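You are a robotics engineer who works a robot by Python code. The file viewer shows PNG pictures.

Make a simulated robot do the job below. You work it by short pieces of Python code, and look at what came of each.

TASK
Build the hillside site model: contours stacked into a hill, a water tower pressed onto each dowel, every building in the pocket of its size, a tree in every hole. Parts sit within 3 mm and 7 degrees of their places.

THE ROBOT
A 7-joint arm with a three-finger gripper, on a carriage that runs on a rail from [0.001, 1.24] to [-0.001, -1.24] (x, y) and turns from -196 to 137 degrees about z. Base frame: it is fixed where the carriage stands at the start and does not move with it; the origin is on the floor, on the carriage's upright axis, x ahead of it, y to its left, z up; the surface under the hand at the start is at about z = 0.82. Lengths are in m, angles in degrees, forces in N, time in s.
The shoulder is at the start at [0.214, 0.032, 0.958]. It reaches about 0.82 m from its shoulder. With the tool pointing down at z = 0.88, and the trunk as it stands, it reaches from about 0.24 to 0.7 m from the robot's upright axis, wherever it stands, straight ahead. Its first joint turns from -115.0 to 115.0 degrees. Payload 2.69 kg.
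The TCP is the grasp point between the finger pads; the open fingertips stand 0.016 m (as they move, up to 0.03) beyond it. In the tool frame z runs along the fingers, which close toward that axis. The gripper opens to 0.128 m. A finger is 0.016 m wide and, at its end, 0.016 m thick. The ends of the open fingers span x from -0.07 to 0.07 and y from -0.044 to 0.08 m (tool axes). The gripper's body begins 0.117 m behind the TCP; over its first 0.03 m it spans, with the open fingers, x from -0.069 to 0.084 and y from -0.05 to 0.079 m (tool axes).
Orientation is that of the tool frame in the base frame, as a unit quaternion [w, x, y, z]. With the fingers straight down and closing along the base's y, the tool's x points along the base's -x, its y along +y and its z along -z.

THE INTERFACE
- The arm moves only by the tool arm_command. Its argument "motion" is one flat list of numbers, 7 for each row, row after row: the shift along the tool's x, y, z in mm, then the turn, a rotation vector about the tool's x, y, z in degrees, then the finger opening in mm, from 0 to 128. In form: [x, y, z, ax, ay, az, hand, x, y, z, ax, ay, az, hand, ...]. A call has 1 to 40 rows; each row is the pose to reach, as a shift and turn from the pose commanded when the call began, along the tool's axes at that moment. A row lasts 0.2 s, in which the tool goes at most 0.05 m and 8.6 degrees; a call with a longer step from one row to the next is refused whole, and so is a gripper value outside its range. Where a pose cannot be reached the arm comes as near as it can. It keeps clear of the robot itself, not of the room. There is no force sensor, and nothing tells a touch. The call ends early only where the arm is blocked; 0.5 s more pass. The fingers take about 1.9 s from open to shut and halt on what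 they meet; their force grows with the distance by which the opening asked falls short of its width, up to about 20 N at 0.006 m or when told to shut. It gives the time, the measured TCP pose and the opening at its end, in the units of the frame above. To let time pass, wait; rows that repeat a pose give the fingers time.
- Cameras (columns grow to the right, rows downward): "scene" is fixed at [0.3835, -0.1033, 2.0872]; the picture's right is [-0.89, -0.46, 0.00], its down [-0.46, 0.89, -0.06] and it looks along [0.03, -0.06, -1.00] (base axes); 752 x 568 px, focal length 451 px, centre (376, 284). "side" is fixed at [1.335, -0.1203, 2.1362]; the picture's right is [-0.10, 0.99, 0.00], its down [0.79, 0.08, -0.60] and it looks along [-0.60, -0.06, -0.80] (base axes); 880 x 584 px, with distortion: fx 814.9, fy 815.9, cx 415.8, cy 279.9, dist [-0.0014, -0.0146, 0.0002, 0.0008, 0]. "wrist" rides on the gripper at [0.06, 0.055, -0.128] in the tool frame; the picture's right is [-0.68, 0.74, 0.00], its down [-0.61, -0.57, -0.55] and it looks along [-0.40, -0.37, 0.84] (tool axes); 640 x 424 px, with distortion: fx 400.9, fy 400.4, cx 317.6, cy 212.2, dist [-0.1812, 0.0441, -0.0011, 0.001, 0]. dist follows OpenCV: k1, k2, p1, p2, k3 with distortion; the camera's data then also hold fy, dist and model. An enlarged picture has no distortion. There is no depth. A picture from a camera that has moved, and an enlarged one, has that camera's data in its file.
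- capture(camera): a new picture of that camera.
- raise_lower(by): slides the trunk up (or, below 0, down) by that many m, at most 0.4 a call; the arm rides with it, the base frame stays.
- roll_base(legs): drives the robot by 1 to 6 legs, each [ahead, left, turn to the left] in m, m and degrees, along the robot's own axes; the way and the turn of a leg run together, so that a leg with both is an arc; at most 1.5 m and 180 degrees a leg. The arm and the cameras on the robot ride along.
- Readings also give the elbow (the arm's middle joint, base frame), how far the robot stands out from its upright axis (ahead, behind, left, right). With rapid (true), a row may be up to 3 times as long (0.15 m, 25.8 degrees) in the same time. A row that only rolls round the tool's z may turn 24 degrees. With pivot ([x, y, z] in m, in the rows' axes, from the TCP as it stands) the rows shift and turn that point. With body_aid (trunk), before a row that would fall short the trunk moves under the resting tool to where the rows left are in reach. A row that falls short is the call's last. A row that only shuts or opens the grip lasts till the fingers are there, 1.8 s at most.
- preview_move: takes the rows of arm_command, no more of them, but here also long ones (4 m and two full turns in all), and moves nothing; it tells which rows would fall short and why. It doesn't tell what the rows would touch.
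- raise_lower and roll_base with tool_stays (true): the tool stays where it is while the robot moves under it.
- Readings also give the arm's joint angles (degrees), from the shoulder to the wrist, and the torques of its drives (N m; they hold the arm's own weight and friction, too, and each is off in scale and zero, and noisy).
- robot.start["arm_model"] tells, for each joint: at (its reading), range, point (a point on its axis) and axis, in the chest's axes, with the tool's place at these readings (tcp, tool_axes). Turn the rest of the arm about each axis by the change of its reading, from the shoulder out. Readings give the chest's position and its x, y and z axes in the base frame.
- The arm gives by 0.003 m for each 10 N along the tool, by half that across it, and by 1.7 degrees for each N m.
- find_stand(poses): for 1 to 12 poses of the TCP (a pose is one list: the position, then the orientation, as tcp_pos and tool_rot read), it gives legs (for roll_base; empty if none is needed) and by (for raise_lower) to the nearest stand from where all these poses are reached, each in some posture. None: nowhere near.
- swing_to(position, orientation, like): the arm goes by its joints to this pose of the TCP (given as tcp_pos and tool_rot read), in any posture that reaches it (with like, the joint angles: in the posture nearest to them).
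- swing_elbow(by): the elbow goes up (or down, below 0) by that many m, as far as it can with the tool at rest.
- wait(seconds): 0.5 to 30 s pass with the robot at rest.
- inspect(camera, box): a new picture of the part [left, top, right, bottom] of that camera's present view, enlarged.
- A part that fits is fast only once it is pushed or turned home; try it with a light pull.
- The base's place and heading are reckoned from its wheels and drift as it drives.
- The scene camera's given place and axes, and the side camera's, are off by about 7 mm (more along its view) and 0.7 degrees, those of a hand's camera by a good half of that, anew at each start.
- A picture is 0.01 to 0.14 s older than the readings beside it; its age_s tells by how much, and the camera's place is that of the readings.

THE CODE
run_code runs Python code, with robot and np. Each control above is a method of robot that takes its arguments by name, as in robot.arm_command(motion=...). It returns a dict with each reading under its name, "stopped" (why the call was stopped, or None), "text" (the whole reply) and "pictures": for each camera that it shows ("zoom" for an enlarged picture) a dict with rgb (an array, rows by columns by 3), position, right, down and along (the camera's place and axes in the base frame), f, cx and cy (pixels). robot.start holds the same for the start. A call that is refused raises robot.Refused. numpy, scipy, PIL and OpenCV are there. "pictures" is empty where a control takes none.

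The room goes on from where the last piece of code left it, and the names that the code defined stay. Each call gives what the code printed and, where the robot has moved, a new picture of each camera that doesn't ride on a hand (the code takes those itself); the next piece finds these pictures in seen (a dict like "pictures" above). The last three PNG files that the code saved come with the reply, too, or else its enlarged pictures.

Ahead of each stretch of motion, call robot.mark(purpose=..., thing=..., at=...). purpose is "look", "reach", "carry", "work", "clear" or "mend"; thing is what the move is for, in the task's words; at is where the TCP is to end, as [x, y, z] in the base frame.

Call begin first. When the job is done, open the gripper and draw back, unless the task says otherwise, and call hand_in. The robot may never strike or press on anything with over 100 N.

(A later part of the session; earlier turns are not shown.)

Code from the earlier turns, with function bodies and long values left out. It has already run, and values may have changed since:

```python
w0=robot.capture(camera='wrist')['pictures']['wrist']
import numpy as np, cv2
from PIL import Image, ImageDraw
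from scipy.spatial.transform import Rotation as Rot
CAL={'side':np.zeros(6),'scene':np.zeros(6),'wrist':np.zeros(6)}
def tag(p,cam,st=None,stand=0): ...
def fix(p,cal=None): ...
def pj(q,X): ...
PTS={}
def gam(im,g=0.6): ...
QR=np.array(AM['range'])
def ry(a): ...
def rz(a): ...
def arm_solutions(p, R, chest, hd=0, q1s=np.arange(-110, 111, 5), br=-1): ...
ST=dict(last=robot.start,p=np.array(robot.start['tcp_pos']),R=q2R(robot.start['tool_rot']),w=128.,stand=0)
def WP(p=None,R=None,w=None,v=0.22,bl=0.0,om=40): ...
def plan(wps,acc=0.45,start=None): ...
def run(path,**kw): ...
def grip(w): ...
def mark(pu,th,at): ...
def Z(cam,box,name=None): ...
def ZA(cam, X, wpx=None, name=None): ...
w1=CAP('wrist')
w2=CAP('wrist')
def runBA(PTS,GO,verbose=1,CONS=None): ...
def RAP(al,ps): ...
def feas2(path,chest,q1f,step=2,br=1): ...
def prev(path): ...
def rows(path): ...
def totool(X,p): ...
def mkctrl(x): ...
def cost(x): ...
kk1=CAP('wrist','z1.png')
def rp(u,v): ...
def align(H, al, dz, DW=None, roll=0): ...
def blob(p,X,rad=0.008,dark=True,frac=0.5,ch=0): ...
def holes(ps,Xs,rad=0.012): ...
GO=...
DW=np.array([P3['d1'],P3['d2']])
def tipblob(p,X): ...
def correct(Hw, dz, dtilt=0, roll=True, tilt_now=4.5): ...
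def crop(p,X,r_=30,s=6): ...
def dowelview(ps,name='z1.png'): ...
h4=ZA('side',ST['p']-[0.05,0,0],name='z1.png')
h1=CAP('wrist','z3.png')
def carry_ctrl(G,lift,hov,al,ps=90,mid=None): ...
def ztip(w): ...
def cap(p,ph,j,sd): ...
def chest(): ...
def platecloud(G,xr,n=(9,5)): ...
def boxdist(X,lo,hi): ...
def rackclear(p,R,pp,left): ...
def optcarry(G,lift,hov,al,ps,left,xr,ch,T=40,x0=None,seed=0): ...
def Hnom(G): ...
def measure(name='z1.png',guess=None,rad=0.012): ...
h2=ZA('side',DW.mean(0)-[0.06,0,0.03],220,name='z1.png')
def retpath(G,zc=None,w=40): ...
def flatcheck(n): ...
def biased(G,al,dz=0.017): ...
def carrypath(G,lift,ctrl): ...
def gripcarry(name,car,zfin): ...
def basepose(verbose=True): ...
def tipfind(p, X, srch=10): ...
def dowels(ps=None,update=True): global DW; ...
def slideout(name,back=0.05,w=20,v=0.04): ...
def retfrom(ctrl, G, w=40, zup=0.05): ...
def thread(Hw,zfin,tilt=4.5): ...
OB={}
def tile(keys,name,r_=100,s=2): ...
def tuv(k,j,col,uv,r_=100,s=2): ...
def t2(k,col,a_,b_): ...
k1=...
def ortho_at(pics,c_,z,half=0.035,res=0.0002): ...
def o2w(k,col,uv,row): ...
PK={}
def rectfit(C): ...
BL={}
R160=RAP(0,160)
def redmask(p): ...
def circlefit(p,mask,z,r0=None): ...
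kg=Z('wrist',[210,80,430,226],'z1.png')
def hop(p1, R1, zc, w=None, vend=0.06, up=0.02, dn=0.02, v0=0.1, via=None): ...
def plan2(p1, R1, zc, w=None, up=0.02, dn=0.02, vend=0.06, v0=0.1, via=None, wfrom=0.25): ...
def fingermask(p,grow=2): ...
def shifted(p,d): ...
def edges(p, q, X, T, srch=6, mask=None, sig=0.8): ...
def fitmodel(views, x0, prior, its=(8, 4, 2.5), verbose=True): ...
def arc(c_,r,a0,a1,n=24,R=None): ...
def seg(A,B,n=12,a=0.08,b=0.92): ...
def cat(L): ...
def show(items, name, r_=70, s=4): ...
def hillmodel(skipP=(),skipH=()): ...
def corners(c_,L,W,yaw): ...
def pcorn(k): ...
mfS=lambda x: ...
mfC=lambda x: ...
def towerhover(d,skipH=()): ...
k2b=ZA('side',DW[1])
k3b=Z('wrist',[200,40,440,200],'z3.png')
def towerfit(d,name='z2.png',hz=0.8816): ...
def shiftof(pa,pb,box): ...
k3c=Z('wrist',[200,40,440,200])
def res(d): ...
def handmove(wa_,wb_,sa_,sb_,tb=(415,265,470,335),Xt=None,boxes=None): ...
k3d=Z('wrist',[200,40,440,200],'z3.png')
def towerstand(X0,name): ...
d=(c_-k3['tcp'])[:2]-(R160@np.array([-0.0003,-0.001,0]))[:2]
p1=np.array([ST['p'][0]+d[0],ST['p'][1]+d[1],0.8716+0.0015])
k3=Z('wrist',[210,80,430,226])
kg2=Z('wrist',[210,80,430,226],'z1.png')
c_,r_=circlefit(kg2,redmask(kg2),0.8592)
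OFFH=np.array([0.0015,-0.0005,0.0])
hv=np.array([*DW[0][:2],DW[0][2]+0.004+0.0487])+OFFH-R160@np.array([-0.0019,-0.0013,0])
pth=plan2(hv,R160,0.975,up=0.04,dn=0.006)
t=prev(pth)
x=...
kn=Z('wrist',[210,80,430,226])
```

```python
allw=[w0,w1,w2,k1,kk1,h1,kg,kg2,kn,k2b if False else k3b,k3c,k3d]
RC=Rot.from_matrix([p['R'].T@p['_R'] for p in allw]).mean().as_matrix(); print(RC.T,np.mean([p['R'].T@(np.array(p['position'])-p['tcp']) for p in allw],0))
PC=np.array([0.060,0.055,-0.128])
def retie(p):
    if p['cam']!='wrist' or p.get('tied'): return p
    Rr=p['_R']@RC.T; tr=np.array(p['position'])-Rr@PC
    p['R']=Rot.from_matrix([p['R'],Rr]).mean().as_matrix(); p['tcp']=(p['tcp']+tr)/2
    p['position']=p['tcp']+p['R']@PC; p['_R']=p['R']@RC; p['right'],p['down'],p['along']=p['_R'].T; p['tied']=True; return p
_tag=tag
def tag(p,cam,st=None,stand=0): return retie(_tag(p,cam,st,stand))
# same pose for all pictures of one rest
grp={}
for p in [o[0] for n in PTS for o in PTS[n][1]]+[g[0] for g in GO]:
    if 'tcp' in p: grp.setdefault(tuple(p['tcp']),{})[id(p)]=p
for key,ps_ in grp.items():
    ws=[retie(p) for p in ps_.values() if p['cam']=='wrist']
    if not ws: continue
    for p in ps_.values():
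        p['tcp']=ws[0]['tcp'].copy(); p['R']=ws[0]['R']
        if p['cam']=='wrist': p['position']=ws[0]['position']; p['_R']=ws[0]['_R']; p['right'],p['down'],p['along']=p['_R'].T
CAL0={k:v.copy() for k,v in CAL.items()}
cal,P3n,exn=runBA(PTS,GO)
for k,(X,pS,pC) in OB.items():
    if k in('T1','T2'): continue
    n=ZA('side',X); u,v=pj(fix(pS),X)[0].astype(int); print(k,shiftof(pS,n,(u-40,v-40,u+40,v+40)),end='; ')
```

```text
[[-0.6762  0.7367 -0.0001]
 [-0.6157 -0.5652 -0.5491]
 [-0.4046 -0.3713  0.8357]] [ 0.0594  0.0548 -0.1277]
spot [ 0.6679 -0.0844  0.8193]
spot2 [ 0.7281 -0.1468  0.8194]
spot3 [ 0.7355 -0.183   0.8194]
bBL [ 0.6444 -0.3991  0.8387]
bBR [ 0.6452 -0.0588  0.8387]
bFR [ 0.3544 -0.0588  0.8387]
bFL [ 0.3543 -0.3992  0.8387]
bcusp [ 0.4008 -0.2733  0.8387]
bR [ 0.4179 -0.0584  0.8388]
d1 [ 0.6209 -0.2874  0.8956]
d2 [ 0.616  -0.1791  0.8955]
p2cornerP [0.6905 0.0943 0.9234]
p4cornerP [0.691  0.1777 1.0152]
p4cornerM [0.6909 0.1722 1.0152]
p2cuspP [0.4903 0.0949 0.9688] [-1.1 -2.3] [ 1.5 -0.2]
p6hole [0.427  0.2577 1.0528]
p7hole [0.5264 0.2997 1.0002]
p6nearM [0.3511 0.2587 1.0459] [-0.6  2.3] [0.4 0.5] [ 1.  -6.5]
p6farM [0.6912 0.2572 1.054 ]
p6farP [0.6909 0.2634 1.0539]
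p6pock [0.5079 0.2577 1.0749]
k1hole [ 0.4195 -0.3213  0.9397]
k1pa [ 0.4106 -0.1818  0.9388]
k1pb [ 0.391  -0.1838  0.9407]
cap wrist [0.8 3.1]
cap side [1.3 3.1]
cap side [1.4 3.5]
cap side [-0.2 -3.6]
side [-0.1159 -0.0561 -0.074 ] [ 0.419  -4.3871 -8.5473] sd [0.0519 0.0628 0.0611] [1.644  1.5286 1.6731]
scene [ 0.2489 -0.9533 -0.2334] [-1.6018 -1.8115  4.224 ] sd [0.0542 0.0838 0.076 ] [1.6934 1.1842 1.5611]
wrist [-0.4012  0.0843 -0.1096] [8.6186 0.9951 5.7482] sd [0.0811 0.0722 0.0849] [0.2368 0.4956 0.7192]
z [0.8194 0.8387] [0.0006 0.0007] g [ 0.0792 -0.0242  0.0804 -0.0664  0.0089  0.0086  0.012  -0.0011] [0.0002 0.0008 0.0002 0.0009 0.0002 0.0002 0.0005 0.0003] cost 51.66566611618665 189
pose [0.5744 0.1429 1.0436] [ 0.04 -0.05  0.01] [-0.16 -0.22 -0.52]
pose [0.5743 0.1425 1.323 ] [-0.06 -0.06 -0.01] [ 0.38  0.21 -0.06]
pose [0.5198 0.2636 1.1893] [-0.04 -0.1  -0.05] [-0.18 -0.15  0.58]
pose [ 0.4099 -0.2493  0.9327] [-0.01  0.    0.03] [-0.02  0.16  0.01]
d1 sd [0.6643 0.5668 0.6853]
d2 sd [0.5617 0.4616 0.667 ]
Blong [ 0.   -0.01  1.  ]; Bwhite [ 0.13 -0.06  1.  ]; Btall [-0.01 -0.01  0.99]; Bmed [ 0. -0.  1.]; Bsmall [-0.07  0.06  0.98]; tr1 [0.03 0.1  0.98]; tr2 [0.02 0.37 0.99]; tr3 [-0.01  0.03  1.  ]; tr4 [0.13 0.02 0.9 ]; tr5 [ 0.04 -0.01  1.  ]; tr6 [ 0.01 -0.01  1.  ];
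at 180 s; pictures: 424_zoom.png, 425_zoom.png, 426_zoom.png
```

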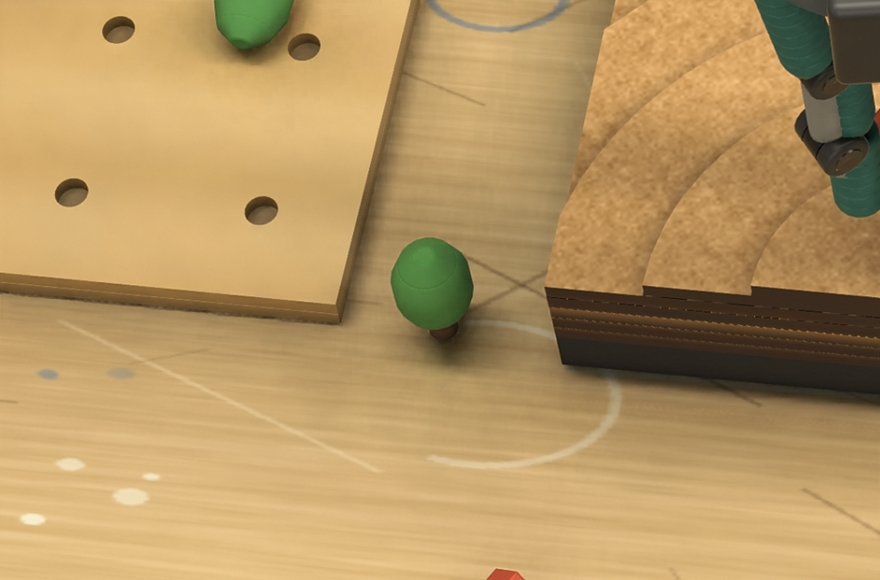

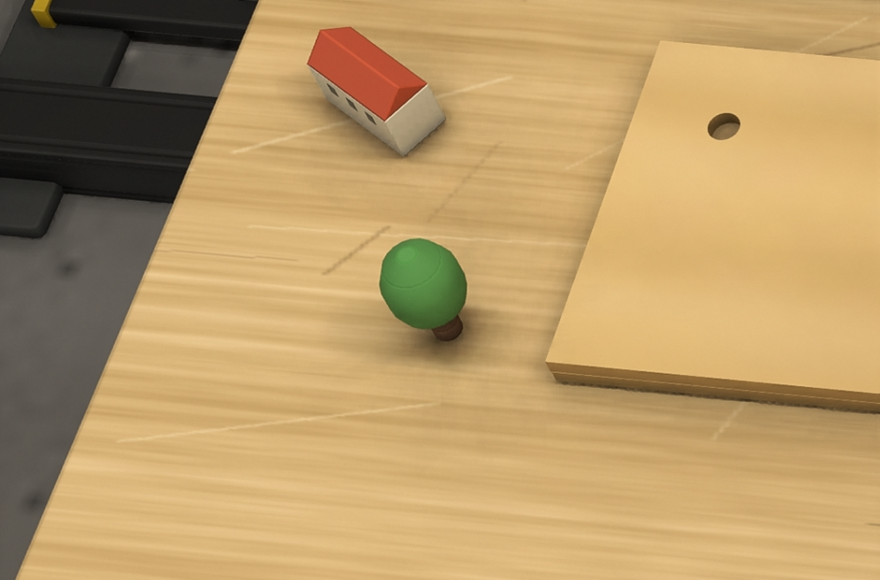

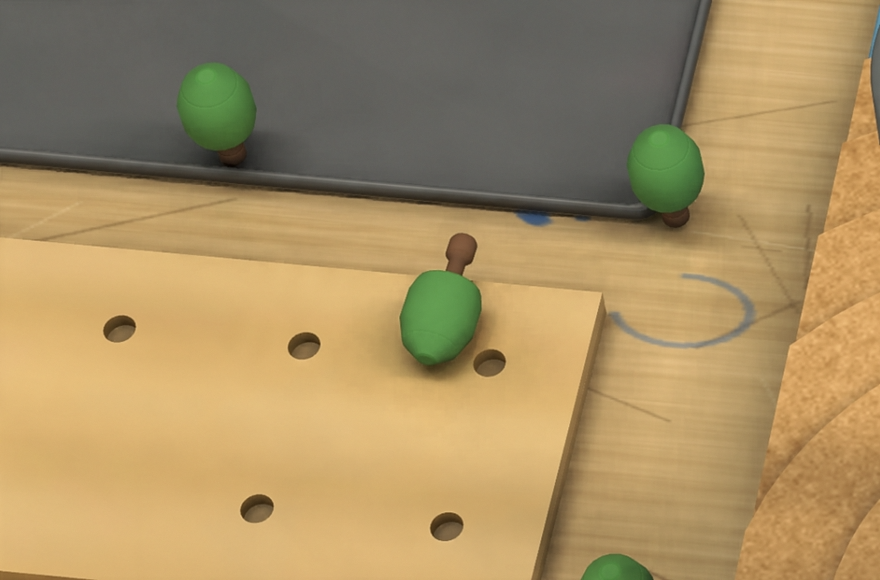

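```python
CAL['wrist']=cal['wrist'].copy(); GG=exn[2:]
d=x[3:6]-DW[0]; p1=ST['p']-[d[0],d[1],0.002]; zhome2=ST['p'][2]-(x[5]-0.8824); tq0=np.array(ST['last']['joint torques'])
mark('work','second water tower',[p1[0],p1[1],zhome2])
r=run(plan([WP(p1,v=0.012,bl=0.001),WP([p1[0],p1[1],zhome2+0.004],v=0.02),WP([p1[0],p1[1],zhome2-0.005],v=0.012)]))
print(zhome2,np.array(r['joint torques'])-tq0)
sA=ZA('side',DW[0]); wA=Z('wrist',[200,40,440,200],'z3.png')
x1=towerfit(0,'z1.png')
```

```text
t 181.8 stopped None tcp [ 0.6183 -0.2848  0.932 ] err mm [-1.7 -1.4  5.6] deg [-0.04 -0.23  0.08] w 0.0243 
  q [13.6, -43.5, 53.0, 67.0, -19.5, 70.4, 30.5] tq [-1.77, -0.56, -10.74, -3.04, 0.47, -0.02, 0.09] chest [-0.0021, -0.481, 1.1519]
0.9314073073817277 [-2.11 -0.29  6.19  2.21  0.4   0.07  0.03]
fit: points [28, 36, 27] median px 0.23
camera shift [-0.2414 -0.1355  0.3687] foot - seat [-0.0451 -0.0013  1.6812] lean mm [-0.2729 -0.1855]
at 183 s; pictures: scene, side, z3.png, z1.png
```

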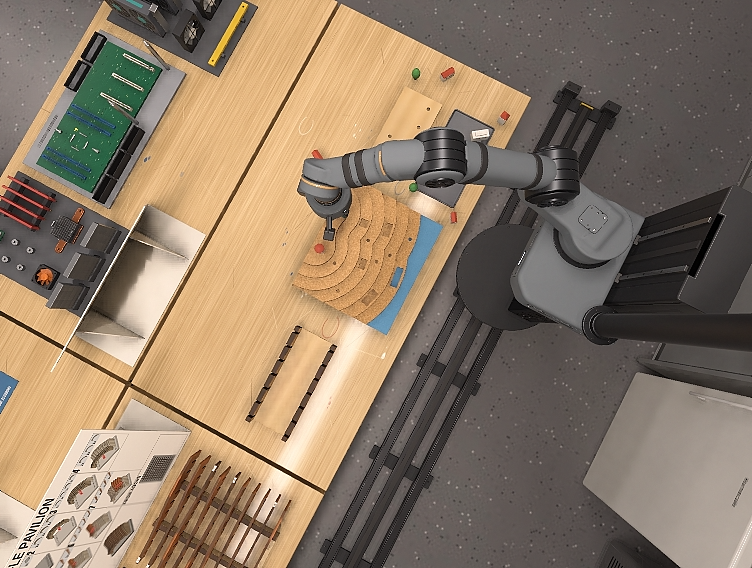

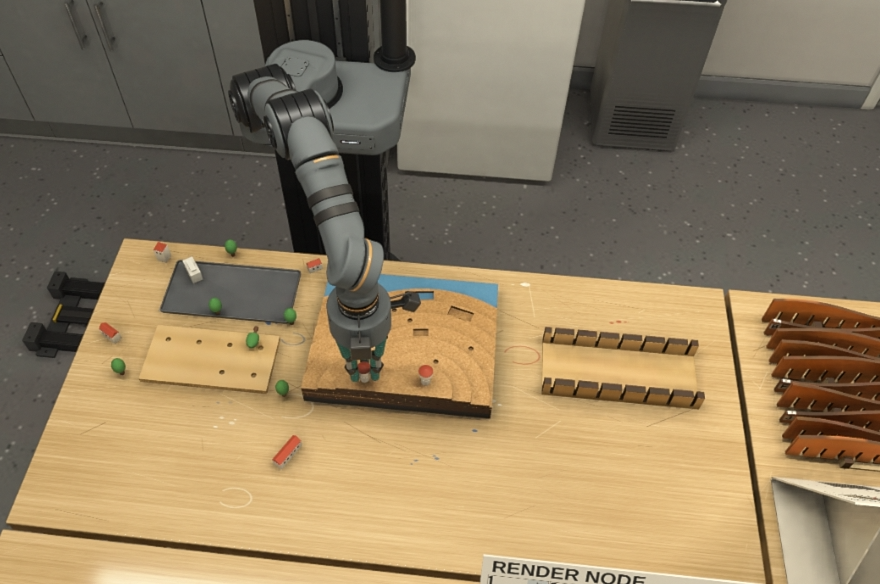

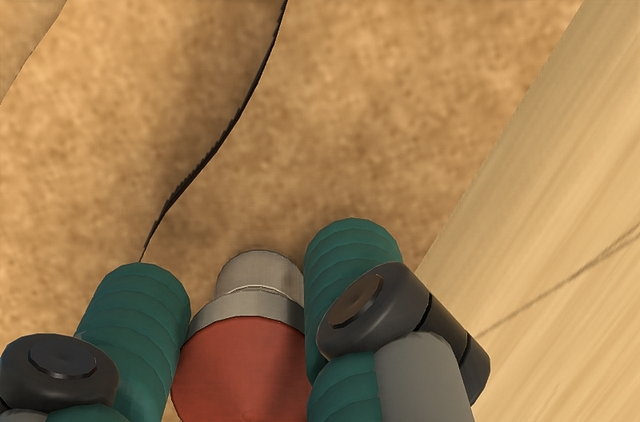

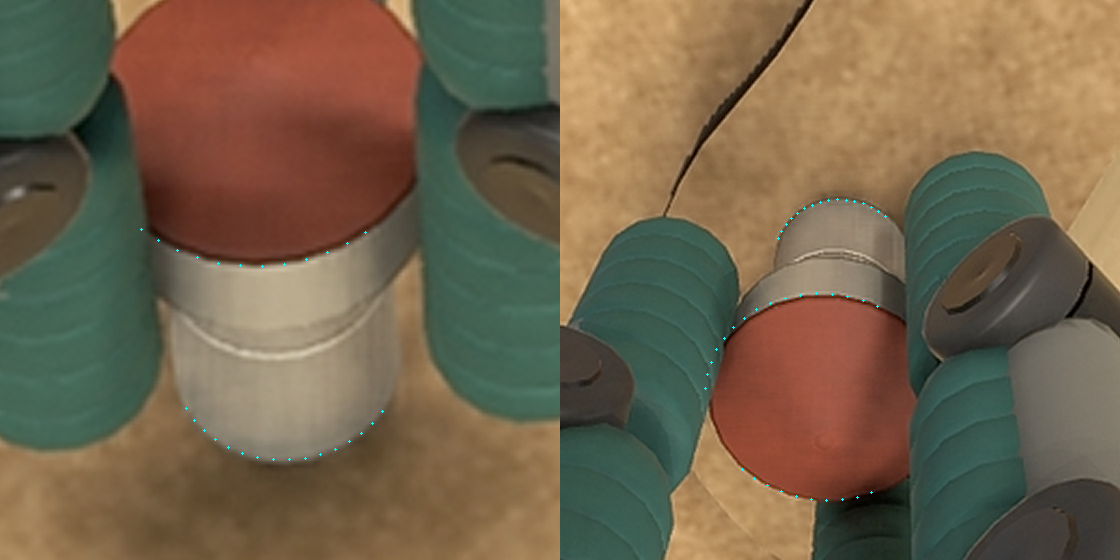

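```python
import inspect as _i
mark('work','water tower on the near dowel: light pull to try it',[0.620,-0.2834,zhome2+0.0018])
r=run([(np.array([0.6198,-0.2832,zhome2-0.001]),R160,0),(np.array([0.6197,-0.2831,zhome2+0.0018]),R160,0)])
print(r['tcp_pos'],r['joint torques'])
sB=ZA('side',DW[0]); wB=Z('wrist',[200,40,440,200])
im=np.hstack([cv2.resize(np.asarray(sB['rgb']).astype(np.uint8),(640,424)),cv2.resize(np.asarray(wB['rgb']).astype(np.uint8),(640,424))]); Image.fromarray(gam(im,0.8)).save('z1.png')
x=towerfit(0)
```

```text
t 183.5 stopped None tcp [ 0.6184 -0.2848  0.932 ] err mm [-1.3 -1.7 -1.2] deg [-0.13 -0.09  0.08] w 0.0243 
  q [13.6, -43.5, 52.7, 67.3, -19.6, 70.5, 30.5] tq [-1.12, -1.03, -18.19, -5.43, 0.57, 0.25, 0.03] chest [-0.0007, -0.481, 1.1523]
[0.6184, -0.2848, 0.932] [-1.12, -1.03, -18.19, -5.43, 0.57, 0.25, 0.03]
fit: points [29, 37, 27] median px 0.22
camera shift [-0.1352 -0.182   0.2267] foot - seat [-0.0987 -0.0003  1.6309] lean mm [-0.1231 -0.1562]
at 185 s; pictures: scene, side, z1.png, z2.png
```

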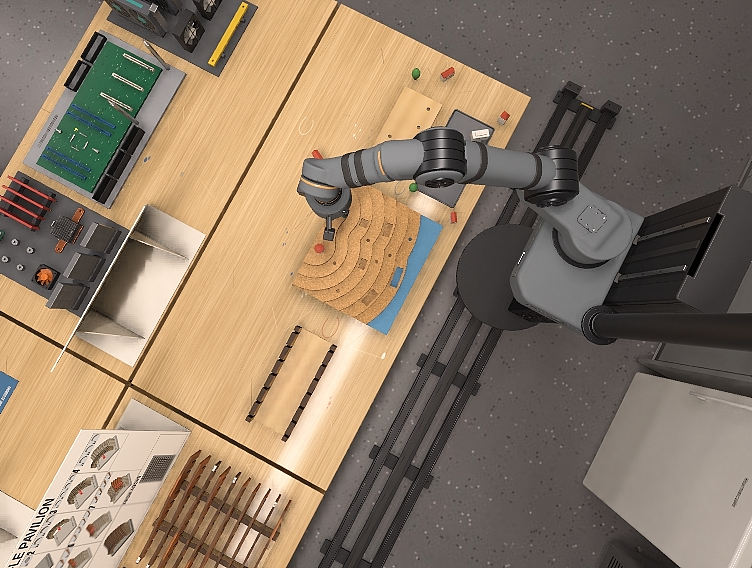

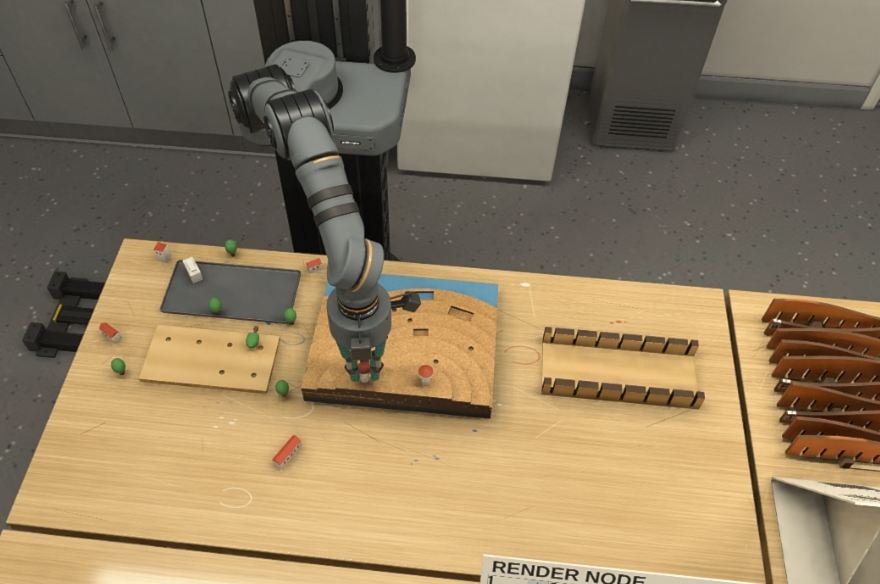

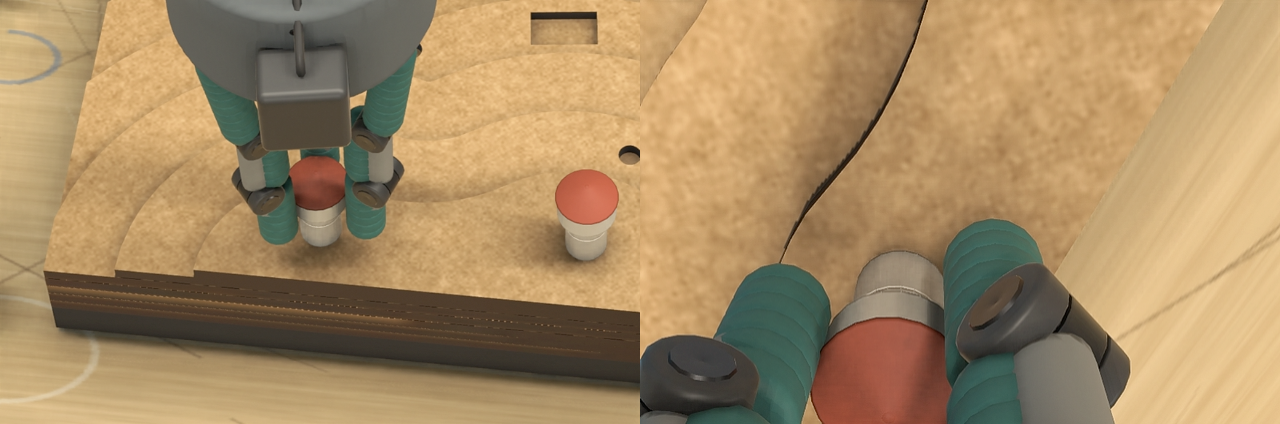

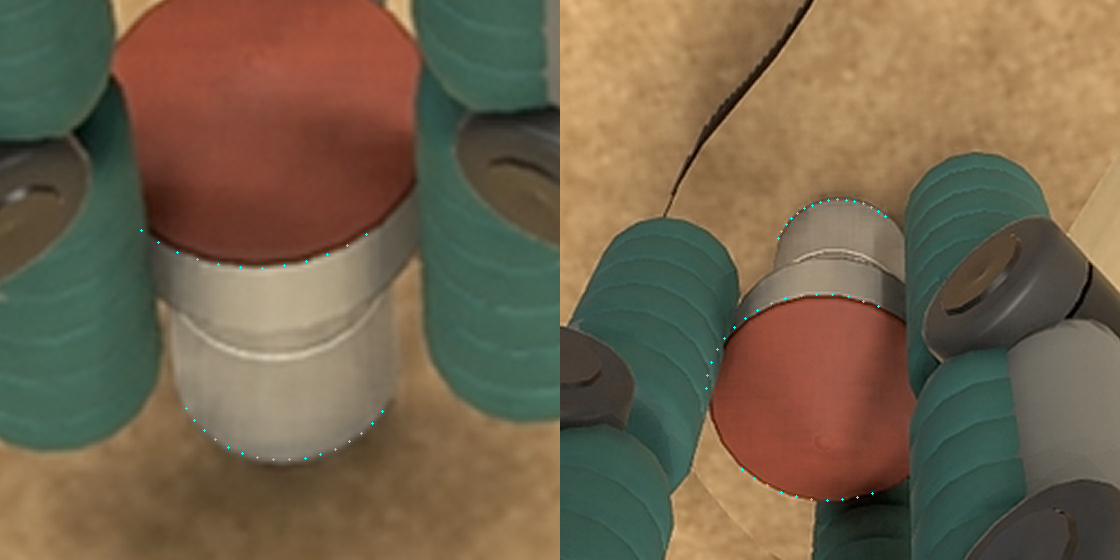

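```python
print(BL); print(PK)
ch=chest(); print(ch)
def gripgeo(L,W,off=0.0):
    # finger centre radius r, building centre along tool y (mm)
    for r in np.arange(35,10,-0.01):
        dx=max(0.866*r-L/2,0); dy=max(1.5*r-8-W,0)
        if np.hypot(dx,dy)<=8: return r,r-8-W/2,2*(r-8),np.degrees(np.arctan2(dx,dy))
for n,b in BL.items(): print(n,np.round(gripgeo(b['L']*1000,b['W']*1000),1))
b=BL['Blong']
for tilt in (0,2,3,4,5,6):
  for off in (0,0.003):
    R=RAP(0,150.8)@ry(tilt) ; 
    if R[0,2]<0: R=RAP(0,150.8)@ry(-tilt)
    R0=RAP(0,150.8)
    pf=np.array([*b['c'][:2],0.8195+0.010+0.008])+R0@[off,-0.0058,0]
    p=pf-R[:,2]*0.020+[0.003,0.002,0]
    s=[(m,q) for m,q in arm_solutions(p,R,ch,br=1) if m>-10]
    print(tilt,off,np.round(p,4),(np.round(max(s,key=lambda x:x[0])[1]),round(max(s,key=lambda x:x[0])[0])) if s else None)
Image.fromarray(np.hstack([crop(ZA('side',b['c']),b['c'],110,2),crop(ZA('scene',b['c']),b['c'],110,2)])).save('z1.png')
```

```text
{'Blong': {'c': array([ 0.7477, -0.4072,  0.8372]), 'L': np.float64(0.055667003043648515), 'W': np.float64(0.018687651509425585), 'yaw': -29.16459972159949, 'C': array([[ 0.7188, -0.4018,  0.8373],
       [ 0.7674, -0.4289,  0.8369],
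       [ 0.7765, -0.4126,  0.8371],
       [ 0.7279, -0.3855,  0.8375]])}, 'Bwhite': {'c': array([ 0.3789, -0.676 ,  0.8494]), 'L': np.float64(0.04608485695034952), 'W': np.float64(0.02085345636279666), 'yaw': 36.57076061310993, 'C': array([[ 0.3666, -0.6979,  0.8496],
       [ 0.4038, -0.6706,  0.8497],
       [ 0.3911, -0.654 ,  0.8494],
       [ 0.354 , -0.6814,  0.849 ]])}, 'Btall': {'c': array([ 0.3421, -0.7497,  0.8557]), 'L': np.float64(0.020842643511256472), 'W': np.float64(0.020695563666366573), 'yaw': 77.02148917781243, 'C': array([[ 0.3499, -0.7624,  0.8548],
       [ 0.3546, -0.7418,  0.8554],
       [ 0.3343, -0.7373,  0.8557],
       [ 0.3298, -0.7574,  0.857 ]])}, 'Bmed': {'c': array([ 0.5416, -0.7949,  0.8414]), 'L': np.float64(0.03661307648382193), 'W': np.float64(0.017640435555141602), 'yaw': 59.57833136360558, 'C': array([[ 0.5246, -0.8062,  0.8415],
       [ 0.5433, -0.7747,  0.8412],
       [ 0.5585, -0.7835,  0.8413],
       [ 0.54  , -0.8151,  0.8417]])}, 'Bsmall': {'c': array([ 0.3366, -0.4341,  0.8373]), 'L': np.float64(0.028014448784861912), 'W': np.float64(0.01565784401587105), 'yaw': 122.21120708546542, 'C': array([[ 0.3507, -0.4418,  0.8371],
       [ 0.3357, -0.4181,  0.8372],
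       [ 0.3225, -0.4264,  0.8375],
       [ 0.3374, -0.4501,  0.8374]])}}
{1: {'c': array([ 0.3999, -0.2114,  0.8455]), 'L': np.float64(0.05663802317096015), 'W': np.float64(0.019821179151098153), 'yaw': 96.76520736463809, 'C': array([[ 0.3934, -0.2407,  0.8453],
       [ 0.3868, -0.1844,  0.8455],
       [ 0.4064, -0.1822,  0.8455],
       [ 0.4132, -0.2383,  0.8455]])}, 2: {'c': array([ 0.4392, -0.1271,  0.8515]), 'L': np.float64(0.04679491712393926), 'W': np.float64(0.021729687519741338), 'yaw': 74.00657098960995, 'C': array([[ 0.4224, -0.1466,  0.8513],
       [ 0.4352, -0.1016,  0.8515],
       [ 0.4562, -0.1076,  0.8515],
       [ 0.4432, -0.1526,  0.8515]])}, 3: {'c': array([ 0.4823, -0.3138,  0.8575]), 'L': np.float64(0.03772588595175617), 'W': np.float64(0.01870445741767582), 'yaw': 98.97609027695457, 'C': array([[ 0.476 , -0.3339,  0.8572],
       [ 0.4702, -0.2966,  0.8575],
       [ 0.4886, -0.2937,  0.8575],
       [ 0.4946, -0.331 ,  0.8575]])}, 4: {'c': array([ 0.4981, -0.1988,  0.8636]), 'L': np.float64(0.028715152146926753), 'W': np.float64(0.016782951453237195), 'yaw': 96.51742906239063, 'C': array([[ 0.4914, -0.214 ,  0.8635],
       [ 0.4882, -0.1855,  0.8635],
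       [ 0.5047, -0.1836,  0.8635],
       [ 0.5081, -0.2121,  0.8638]])}, 5: {'c': array([ 0.5468, -0.2985,  0.8696]), 'L': np.float64(0.021781903875136538), 'W': np.float64(0.021632317647794146), 'yaw': 96.1429222454954, 'C': array([[ 0.5371, -0.3105,  0.8695],
       [ 0.5349, -0.2888,  0.8698],
       [ 0.5563, -0.2865,  0.8695],
       [ 0.5587, -0.3081,  0.8695]])}}
(-0.0007, -0.481, 1.1523)
Blong [23.1  5.8 30.2  0. ]
Bwhite [24.6  6.1 33.1  0. ]
Btall [20.8  2.5 25.6 71.7]
Bmed [22.4  5.5 28.7  7.7]
Bsmall [20.5  4.7 25.  27.8]
0 0 [ 0.7478 -0.4103  0.8575] None
0 0.003 [ 0.7452 -0.4088  0.8575] None
2 0 [ 0.7472 -0.4099  0.8575] None
2 0.003 [ 0.7446 -0.4085  0.8575] (array([ -5.,  -2.,  82.,  21., -28.,  89.,  10.]), 6)
3 0 [ 0.7469 -0.4097  0.8575] (array([ -5.,  -2.,  80.,  27., -26.,  85.,  12.]), 12)
3 0.003 [ 0.7443 -0.4083  0.8575] (array([ -5.,  -2.,  78.,  31., -25.,  81.,  14.]), 16)
4 0 [ 0.7466 -0.4096  0.8575] (array([ -5.,  -2.,  77.,  34., -25.,  78.,  15.]), 19)
4 0.003 [ 0.744  -0.4081  0.8575] (array([ -5.,  -3.,  75.,  37., -24.,  76.,  16.]), 22)
5 0 [ 0.7463 -0.4094  0.8574] (array([ -5.,  -3.,  74.,  39., -24.,  74.,  18.]), 24)
5 0.003 [ 0.7437 -0.4079  0.8574] (array([ -5.,  -3.,  73.,  41., -24.,  72.,  19.]), 26)
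6 0 [ 0.746  -0.4092  0.8574] (array([ -5.,  -3.,  73.,  43., -24.,  70.,  20.]), 28)
6 0.003 [ 0.7434 -0.4078  0.8574] (array([-10.,   3.,  72.,  45., -23.,  69.,  19.]), 30)
at 187 s; pictures: z1.png
```

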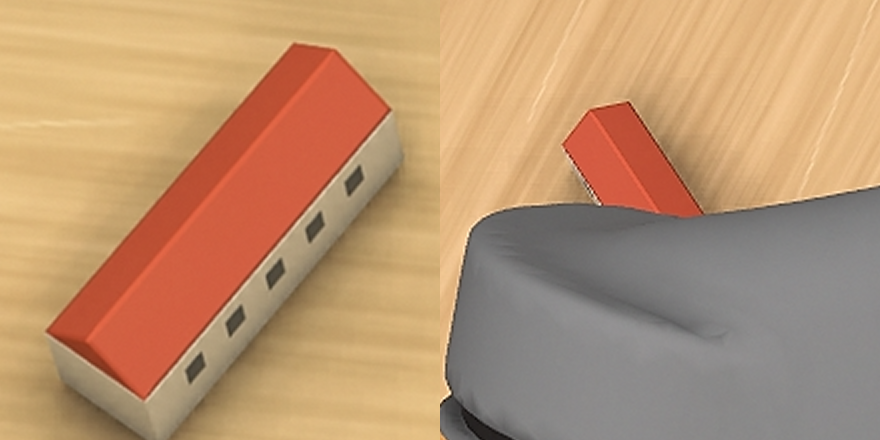

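```python
names=[]
for n_,v_ in list(globals().items()):
    if isinstance(v_,dict) and 'rgb' in v_:
        names.append((n_,{k:(np.round(v_[k],3).tolist() if isinstance(v_[k],(np.ndarray,list,float)) else v_[k]) for k in v_ if k in('cam','f','tcp','w','width')},v_['rgb'].shape))
for x_ in names: print(x_)
print([k for k in sB.keys()])
```

```text
('z1', {'f': 1820.6, 'cam': 'side', 'tcp': [0.574, 0.143, 1.044], 'w': 0.128}, (580, 880, 3))
('z2', {'f': 1818.3, 'cam': 'side', 'tcp': [0.574, 0.143, 1.044], 'w': 0.128}, (580, 880, 3))
('z3', {'f': 2491.2, 'cam': 'side', 'tcp': [0.574, 0.143, 1.044], 'w': 0.128}, (580, 880, 3))
('s1', {'f': 1281.5, 'cam': 'scene', 'tcp': [0.574, 0.143, 1.044], 'w': 0.128}, (568, 752, 3))
('s2', {'f': 1348.9, 'cam': 'scene', 'tcp': [0.574, 0.143, 1.044], 'w': 0.128}, (568, 752, 3))
('w0', {'f': 400.9, 'cam': 'wrist', 'tcp': [0.574, 0.143, 1.044], 'w': 0.128}, (424, 640, 3))
('a', {'f': 4732.9, 'cam': 'side', 'tcp': [0.574, 0.143, 1.044], 'w': 0.128}, (580, 880, 3))
('c', {'f': 4305.7, 'cam': 'side', 'tcp': [0.574, 0.143, 1.044], 'w': 0.128}, (580, 880, 3))
('s3', {'f': 1507.6, 'cam': 'scene', 'tcp': [0.574, 0.143, 1.044], 'w': 0.128}, (568, 752, 3))
('a2', {'f': 7171.4, 'cam': 'side', 'tcp': [0.574, 0.143, 1.044], 'w': 0.128}, (580, 880, 3))
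('s4', {'f': 3943.0, 'cam': 'scene', 'tcp': [0.574, 0.143, 1.044], 'w': 0.128}, (568, 752, 3))
('g1', {'f': 3381.9, 'cam': 'side', 'tcp': [0.574, 0.143, 1.044], 'w': 0.128}, (580, 880, 3))
('g2', {'f': 3393.2, 'cam': 'scene', 'tcp': [0.574, 0.143, 1.044], 'w': 0.128}, (568, 752, 3))
('wz', {'f': 333.9, 'cam': 'wrist', 'tcp': [0.574, 0.143, 1.044], 'w': 0.128}, (422, 640, 3))
('wa', {'f': 981.4, 'cam': 'wrist', 'tcp': [0.574, 0.143, 1.044], 'w': 0.128}, (422, 640, 3))
('wb', {'f': 707.5, 'cam': 'wrist', 'tcp': [0.574, 0.143, 1.044], 'w': 0.128}, (422, 640, 3))
('wc', {'f': 893.3, 'cam': 'wrist', 'tcp': [0.574, 0.143, 1.044], 'w': 0.128}, (422, 640, 3))
('wd', {'f': 810.2, 'cam': 'wrist', 'tcp': [0.574, 0.143, 1.044], 'w': 0.128}, (422, 640, 3))
('we', {'f': 1058.1, 'cam': 'wrist', 'tcp': [0.574, 0.143, 1.044], 'w': 0.128}, (422, 640, 3))
('sb', {'f': 6312.4, 'cam': 'side', 'tcp': [0.574, 0.143, 1.044], 'w': 0.128}, (580, 880, 3))
('SIDE0', {'f': 2000.0, 'cam': 'side', 'tcp': [0.574, 0.143, 1.044], 'w': 0.128}, (580, 880, 3))
('SCENE0', {'f': 2000.0, 'cam': 'scene', 'tcp': [0.574, 0.143, 1.044], 'w': 0.128}, (568, 752, 3))
('q', {'f': 1001.2, 'cam': 'wrist', 'tcp': [0.613, -0.178, 0.928], 'w': 0.024}, (422, 640, 3))
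('A1', {'f': 2057.6, 'cam': 'side'}, (580, 880, 3))
('A2', {'f': 969.5, 'cam': 'scene'}, (568, 752, 3))
('w1', {'f': 400.9, 'cam': 'wrist', 'tcp': [0.574, 0.143, 1.324], 'w': 0.128}, (424, 640, 3))
('w1a', {'f': 891.0, 'cam': 'wrist', 'tcp': [0.574, 0.143, 1.323], 'w': 0.128}, (422, 640, 3))
('w1b', {'f': 612.1, 'cam': 'wrist', 'tcp': [0.574, 0.143, 1.323], 'w': 0.128}, (422, 640, 3))
('g3', {'f': 2867.5, 'cam': 'side', 'tcp': [0.574, 0.143, 1.323], 'w': 0.128}, (580, 880, 3))
('g4', {'f': 2697.9, 'cam': 'scene', 'tcp': [0.574, 0.143, 1.324], 'w': 0.128}, (568, 752, 3))
('w2', {'f': 400.9, 'cam': 'wrist', 'tcp': [0.52, 0.264, 1.189], 'w': 0.128}, (424, 640, 3))
('w2a', {'f': 608.6, 'cam': 'wrist', 'tcp': [0.52, 0.264, 1.189], 'w': 0.128}, (422, 640, 3))
('g5', {'f': 2955.6, 'cam': 'side', 'tcp': [0.52, 0.264, 1.189], 'w': 0.128}, (580, 880, 3))
('g6', {'f': 2693.0, 'cam': 'scene', 'tcp': [0.52, 0.264, 1.189], 'w': 0.128}, (568, 752, 3))
('k1', {'f': 400.9, 'cam': 'wrist', 'tcp': [0.696, -0.658, 0.965], 'w': 0.044}, (424, 640, 3))
('k2', {'f': 4877.4, 'cam': 'side', 'tcp': [0.613, -0.178, 0.928], 'w': 0.024}, (580, 880, 3))
('k3', {'f': 1121.8, 'cam': 'wrist', 'tcp': [0.368, -0.574, 0.873], 'w': 0.042}, (422, 640, 3))
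('kk0', {'f': 400.9, 'cam': 'wrist', 'tcp': [0.499, 0.265, 1.064], 'w': 0.013}, (424, 640, 3))
('kk1', {'f': 400.9, 'cam': 'wrist', 'tcp': [0.498, 0.264, 1.318], 'w': 0.013}, (424, 640, 3))
('n1', {'f': 2423.7, 'cam': 'scene', 'tcp': [0.498, 0.264, 1.318], 'w': 0.013}, (568, 752, 3))
('n2', {'f': 2366.5, 'cam': 'side', 'tcp': [0.498, 0.264, 1.318], 'w': 0.013}, (580, 880, 3))
('n3', {'f': 916.5, 'cam': 'wrist', 'tcp': [0.498, 0.264, 1.318], 'w': 0.013}, (422, 640, 3))
('h1', {'f': 400.9, 'cam': 'wrist', 'tcp': [0.41, -0.249, 0.865], 'w': 0.013}, (424, 640, 3))
('h2', {'f': 3242.4, 'cam': 'side', 'tcp': [0.428, -0.225, 0.87], 'w': 0.013}, (580, 880, 3))
('h3', {'f': 2697.9, 'cam': 'scene', 'tcp': [0.409, -0.251, 0.908], 'w': 0.013}, (568, 752, 3))
('h4', {'f': 4827.2, 'cam': 'side', 'tcp': [0.41, -0.249, 0.865], 'w': 0.013}, (580, 880, 3))
('h5', {'f': 2693.0, 'cam': 'scene', 'tcp': [0.41, -0.249, 0.933], 'w': 0.013}, (568, 752, 3))
('h6', {'f': 547.7, 'cam': 'wrist', 'tcp': [0.41, -0.249, 0.933], 'w': 0.013}, (422, 640, 3))
('c1', {'f': 4780.9, 'cam': 'side', 'tcp': [0.591, -0.229, 0.912], 'w': 0.017}, (580, 880, 3))
('c2', {'f': 1473.0, 'cam': 'scene', 'tcp': [0.44, -0.25, 1.17], 'w': 0.04}, (568, 752, 3))
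('SIDEV', {'f': 814.9, 'cam': 'side', 'tcp': [0.574, 0.143, 1.044], 'w': 0.128}, (584, 880, 3))
('SCENEV', {'f': 451.2, 'cam': 'scene', 'tcp': [0.574, 0.143, 1.044], 'w': 0.128}, (568, 752, 3))
('kg', {'f': 1121.8, 'cam': 'wrist', 'tcp': [0.704, -0.65, 0.868], 'w': 0.024}, (422, 640, 3))
('kgs', {'f': 4860.6, 'cam': 'side', 'tcp': [0.704, -0.65, 0.868], 'w': 0.024}, (580, 880, 3))
('pS', {'f': 4871.7, 'cam': 'side', 'tcp': [0.591, -0.229, 0.912], 'w': 0.017}, (580, 880, 3))
('pC', {'f': 2693.0, 'cam': 'scene', 'tcp': [0.591, -0.229, 0.912], 'w': 0.017}, (568, 752, 3))
('k2b', {'f': 4877.4, 'cam': 'side', 'tcp': [0.613, -0.178, 0.928], 'w': 0.024}, (580, 880, 3))
('k3b', {'f': 1001.2, 'cam': 'wrist', 'tcp': [0.613, -0.178, 0.928], 'w': 0.024}, (422, 640, 3))
('k2c', {'f': 4877.4, 'cam': 'side', 'tcp': [0.613, -0.177, 0.93], 'w': 0.024}, (580, 880, 3))
('k3c', {'f': 1001.2, 'cam': 'wrist', 'tcp': [0.613, -0.177, 0.93], 'w': 0.024}, (422, 640, 3))
('qS', {'f': 4877.4, 'cam': 'side', 'tcp': [0.613, -0.178, 0.928], 'w': 0.024}, (580, 880, 3))
('k2d', {'f': 4877.4, 'cam': 'side', 'tcp': [0.614, -0.178, 0.929], 'w': 0.024}, (580, 880, 3))
('k3d', {'f': 1001.2, 'cam': 'wrist', 'tcp': [0.614, -0.178, 0.929], 'w': 0.024}, (422, 640, 3))
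('pa', {'f': 4877.4, 'cam': 'side', 'tcp': [0.613, -0.178, 0.928], 'w': 0.024}, (580, 880, 3))
('pb', {'f': 4877.4, 'cam': 'side', 'tcp': [0.614, -0.178, 0.929], 'w': 0.024}, (580, 880, 3))
('k2e', {'f': 4877.4, 'cam': 'side', 'tcp': [0.613, -0.178, 0.928], 'w': 0.042}, (580, 880, 3))
('kg2', {'f': 1121.8, 'cam': 'wrist', 'tcp': [0.368, -0.574, 0.873], 'w': 0.025}, (422, 640, 3))
('kn', {'f': 1121.8, 'cam': 'wrist', 'tcp': [0.616, -0.286, 0.947], 'w': 0.024}, (422, 640, 3))
('sA', {'f': 4874.6, 'cam': 'side', 'tcp': [0.618, -0.285, 0.932], 'w': 0.024}, (580, 880, 3))
('wA', {'f': 1001.2, 'cam': 'wrist', 'tcp': [0.618, -0.284, 0.931], 'w': 0.024}, (422, 640, 3))
('sB', {'f': 4874.6, 'cam': 'side', 'tcp': [0.618, -0.285, 0.932], 'w': 0.024}, (580, 880, 3))
('wB', {'f': 1001.2, 'cam': 'wrist', 'tcp': [0.618, -0.284, 0.931], 'w': 0.024}, (422, 640, 3))
['position', 'right', 'down', 'along', 'f', 'cx', 'cy', 'age_s', 'rgb', 'cam', 'stand', 'tcp', 'R', 'w', '_R']
at 187 s; pictures: none, as the robot has not moved
```

```python
def silh(q,c_,r,a0,a1,n=16,ax=None):
    # silhouette of a sphere; angle 0 = toward ax as seen in the picture
    d=np.array(c_)-q['position']; Dn=np.linalg.norm(d); d=d/Dn; u=ax-d*(ax@d); u/=np.linalg.norm(u); v=np.cross(d,u)
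    a_=np.radians(np.linspace(a0,a1,n))[:,None]; rr=r*np.sqrt(1-(r/Dn)**2)
    return np.array(c_)-d*r*r/Dn+rr*(np.cos(a_)*u+np.sin(a_)*v), -np.sin(a_)*u+np.cos(a_)*v
tcp=np.array(wB['tcp']); Rw=np.array(wB['R']); print(tcp,wB['w'])
sh=np.array([-0.00014,-0.00018,0.00023]); qW=shifted(wB,sh); qS_=fix(sB); dn=Rw[:,2]
AZ={'A':90,'B':-30,'C':210}
def fc(x,k): 
    i='ABC'.index(k); return tcp+sh+Rw@x[3*i:3*i+3]
x0=np.concatenate([[0.0202*np.cos(np.radians(AZ[k])),0.0202*np.sin(np.radians(AZ[k])),0.021] for k in 'ABC']+[[0.008]])
mS=lambda x:cat([silh(qS_,fc(x,k),x[9],-80,80,20,dn) for k in 'AC'])
mW=lambda x:cat([silh(qW,fc(x,k),x[9],-75,75,20,dn) for k in 'AB'])
x=fitmodel([(sB,lambda x:qS_,mS,None),(wB,lambda x:qW,mW,None)],x0,[.002]*9+[.0005],its=(12,6,3))
print(np.round(x*1000,2))
show([(sB,qS_,tcp+dn*0.02,[mS(x)[0]]),(wB,qW,tcp+dn*0.015,[mW(x)[0]])],'z1.png',(140,200),2)
Image.fromarray(np.hstack([gam(np.asarray(h2['rgb']).astype(np.uint8),0.8),gam(np.asarray(h4['rgb']).astype(np.uint8),0.8)])).save('z2.png')
```

```text
[ 0.6183 -0.2842  0.9314] 0.0243
fit: points [40, 40] median px 0.24
[ -0.27  19.92  25.    17.69  -9.8   23.41 -19.44  -9.59  21.7    8.02]
at 187 s; pictures: z1.png, z2.png
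```

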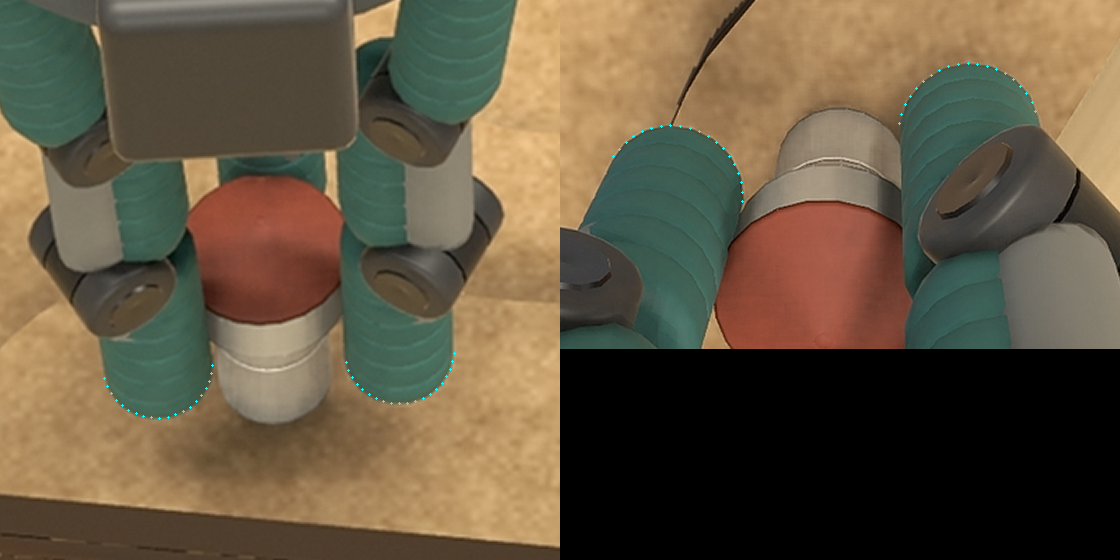

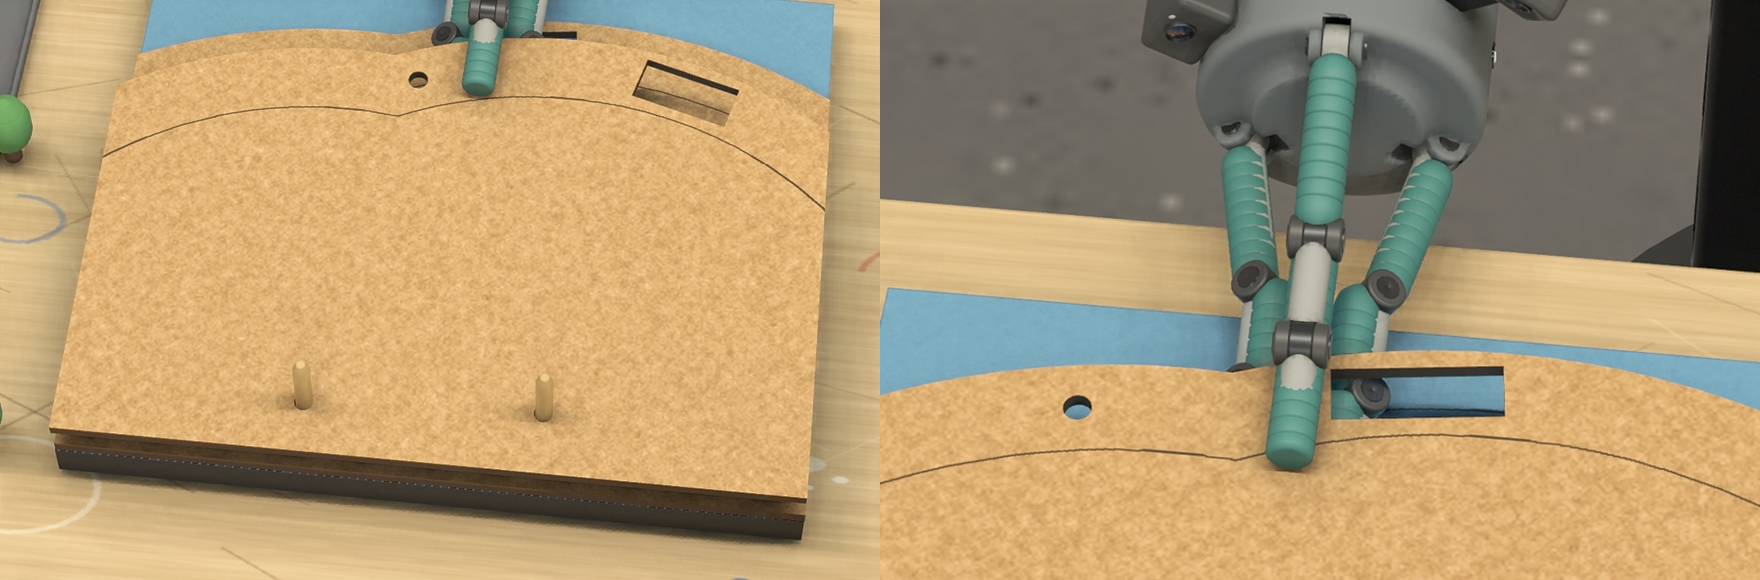

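```python
TIP=0.030
def bgrasp(name,ps,th,tilt=0,off=(0,0),floor=0.8195):
    b=BL[name]; r,yc,op,_=gripgeo(b['L']*1000,b['W']*1000); R0=RAP(0,ps); R=R0@ry(tilt)
    pt=np.array([*b['c'][:2],floor+th])+R0@[0,-yc/1000,0]
    return pt-R[:,2]*TIP+[off[0],off[1],0],R
for tl in (4,-4): print(tl,(RAP(0,150.8)@ry(tl))[:,2])
TL=4 if (RAP(0,150.8)@ry(4))[0,2]>0 else -4
gB,RB1=bgrasp('Blong',150.8,0.0098,TL,(0.003,0.002)); print(gB)
pth=plan2(gB,RB1,0.905,w=46,up=0.030,dn=0.02,vend=0.07,wfrom=0)
pth=[(p,R,46.) for p,R,w in pth]
print(len(pth),prev(pth)); feas2(pth,chest(),lambda f:13-18*f)
Rp=rz(-54)@RB1; pp=PK[1]['c']+[0.003,0.001,0.003+0.0098+TIP]+RAP(0,96.8)@[0,-0.0058,0]
for dz in (0,-0.05,-0.1):
    c_=np.array(chest())+[0,0,dz]; s=[(m,q) for m,q in arm_solutions(pp,Rp,c_,br=1)]
    print(dz); 
    for m,q in s[::3]: print('  ',round(m),np.round(q))
print(QR)
```

```text
4 [-0.0609  0.034  -0.9976]
-4 [ 0.0609 -0.034  -0.9976]
[ 0.746  -0.4092  0.8592]
10 every row is in reach
0 [ 0.62  -0.283  0.941] wrist [ 0.62 -0.28  1.22] q1 -70.0 35.0 m 50 [ 15. -45.  53.  65. -21.  74.  30.]
2 [ 0.635 -0.298  0.965] wrist [ 0.63 -0.3   1.24] q1 -65.0 30.0 m 50 [ 10. -37.  50.  65. -22.  77.  26.]
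4 [ 0.688 -0.351  0.933] wrist [ 0.68 -0.35  1.21] q1 -50.0 25.0 m 43 [  5. -23.  57.  58. -23.  75.  23.]
6 [ 0.74  -0.403  0.901] wrist [ 0.72 -0.39  1.18] q1 -25.0 10.0 m 23 [  0. -10.  70.  38. -26.  82.  16.]
8 [ 0.746 -0.409  0.867] wrist [ 0.73 -0.4   1.15] q1 -20.0 5.0 m 20 [ -5.  -3.  75.  35. -25.  79.  15.]
9 [ 0.746 -0.409  0.859] wrist [ 0.73 -0.4   1.14] q1 -20.0 5.0 m 20 [ -5.  -3.  76.  35. -25.  78.  16.]
0
   2 [-110.   90.   47.   92.  -19.   49.   95.]
   17 [-95.  74.  42. 105. -17.  40. 100.]
   31 [-80.  56.  37. 116. -16.  32. 106.]
   22 [-65.  36.  34. 125. -16.  27. 114.]
   17 [-50.  14.  32. 130. -16.  24. 122.]
   17 [-35.  -9.  32. 130. -15.  24. 129.]
   21 [-20. -31.  33. 126. -14.  27. 134.]
   28 [ -5. -52.  36. 119. -14.  33. 137.]
   35 [ 10. -70.  40. 108. -15.  40. 137.]
   38 [ 25. -86.  46.  95. -16.  49. 134.]
   34 [  40. -101.   53.   80.  -19.   60.  130.]
   20 [  55. -115.   61.   61.  -23.   72.  124.]
   8 [  70. -127.   74.   31.  -30.   93.  113.]
-0.05
   2 [-110.   90.   41.   90.  -21.   58.   91.]
   17 [-95.  74.  35. 104. -19.  50.  95.]
   32 [-80.  56.  29. 115. -18.  43. 101.]
   24 [-65.  36.  25. 123. -17.  39. 108.]
   19 [-50.  14.  23. 128. -16.  37. 115.]
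   19 [-35.  -9.  23. 128. -16.  37. 123.]
   23 [-20. -31.  24. 124. -15.  39. 129.]
   30 [ -5. -52.  28. 117. -16.  44. 132.]
   39 [ 10. -70.  33. 106. -17.  51. 133.]
   41 [ 25. -86.  40.  93. -19.  59. 131.]
   34 [  40. -101.   47.   78.  -22.   69.  127.]
   20 [  55. -115.   56.   58.  -26.   81.  121.]
   8 [  70. -127.   73.   23.  -36.  106.  107.]
-0.1
   2 [-110.   90.   36.   86.  -23.   69.   87.]
   17 [-95.  74.  29. 100. -21.  61.  91.]
   32 [-80.  56.  23. 111. -20.  55.  96.]
   28 [-65.  36.  18. 119. -19.  52. 102.]
   23 [-50.  14.  15. 124. -18.  50. 110.]
   23 [-35.  -9.  15. 124. -18.  51. 117.]
   27 [-20. -31.  17. 120. -18.  53. 124.]
   34 [ -5. -52.  22. 113. -18.  57. 127.]
   43 [ 10. -70.  27. 103. -20.  62. 129.]
   45 [ 25. -86.  35.  89. -22.  70. 127.]
   34 [  40. -101.   43.   73.  -25.   79.  123.]
   20 [  55. -115.   53.   52.  -30.   93.  116.]
[[-112.  112.]
 [-135.  135.]
 [ -18.  155.]
 [   2.  147.]
 [-164.  164.]
 [-164.  164.]
 [-172.  172.]]
at 189 s; pictures: scene, side
```

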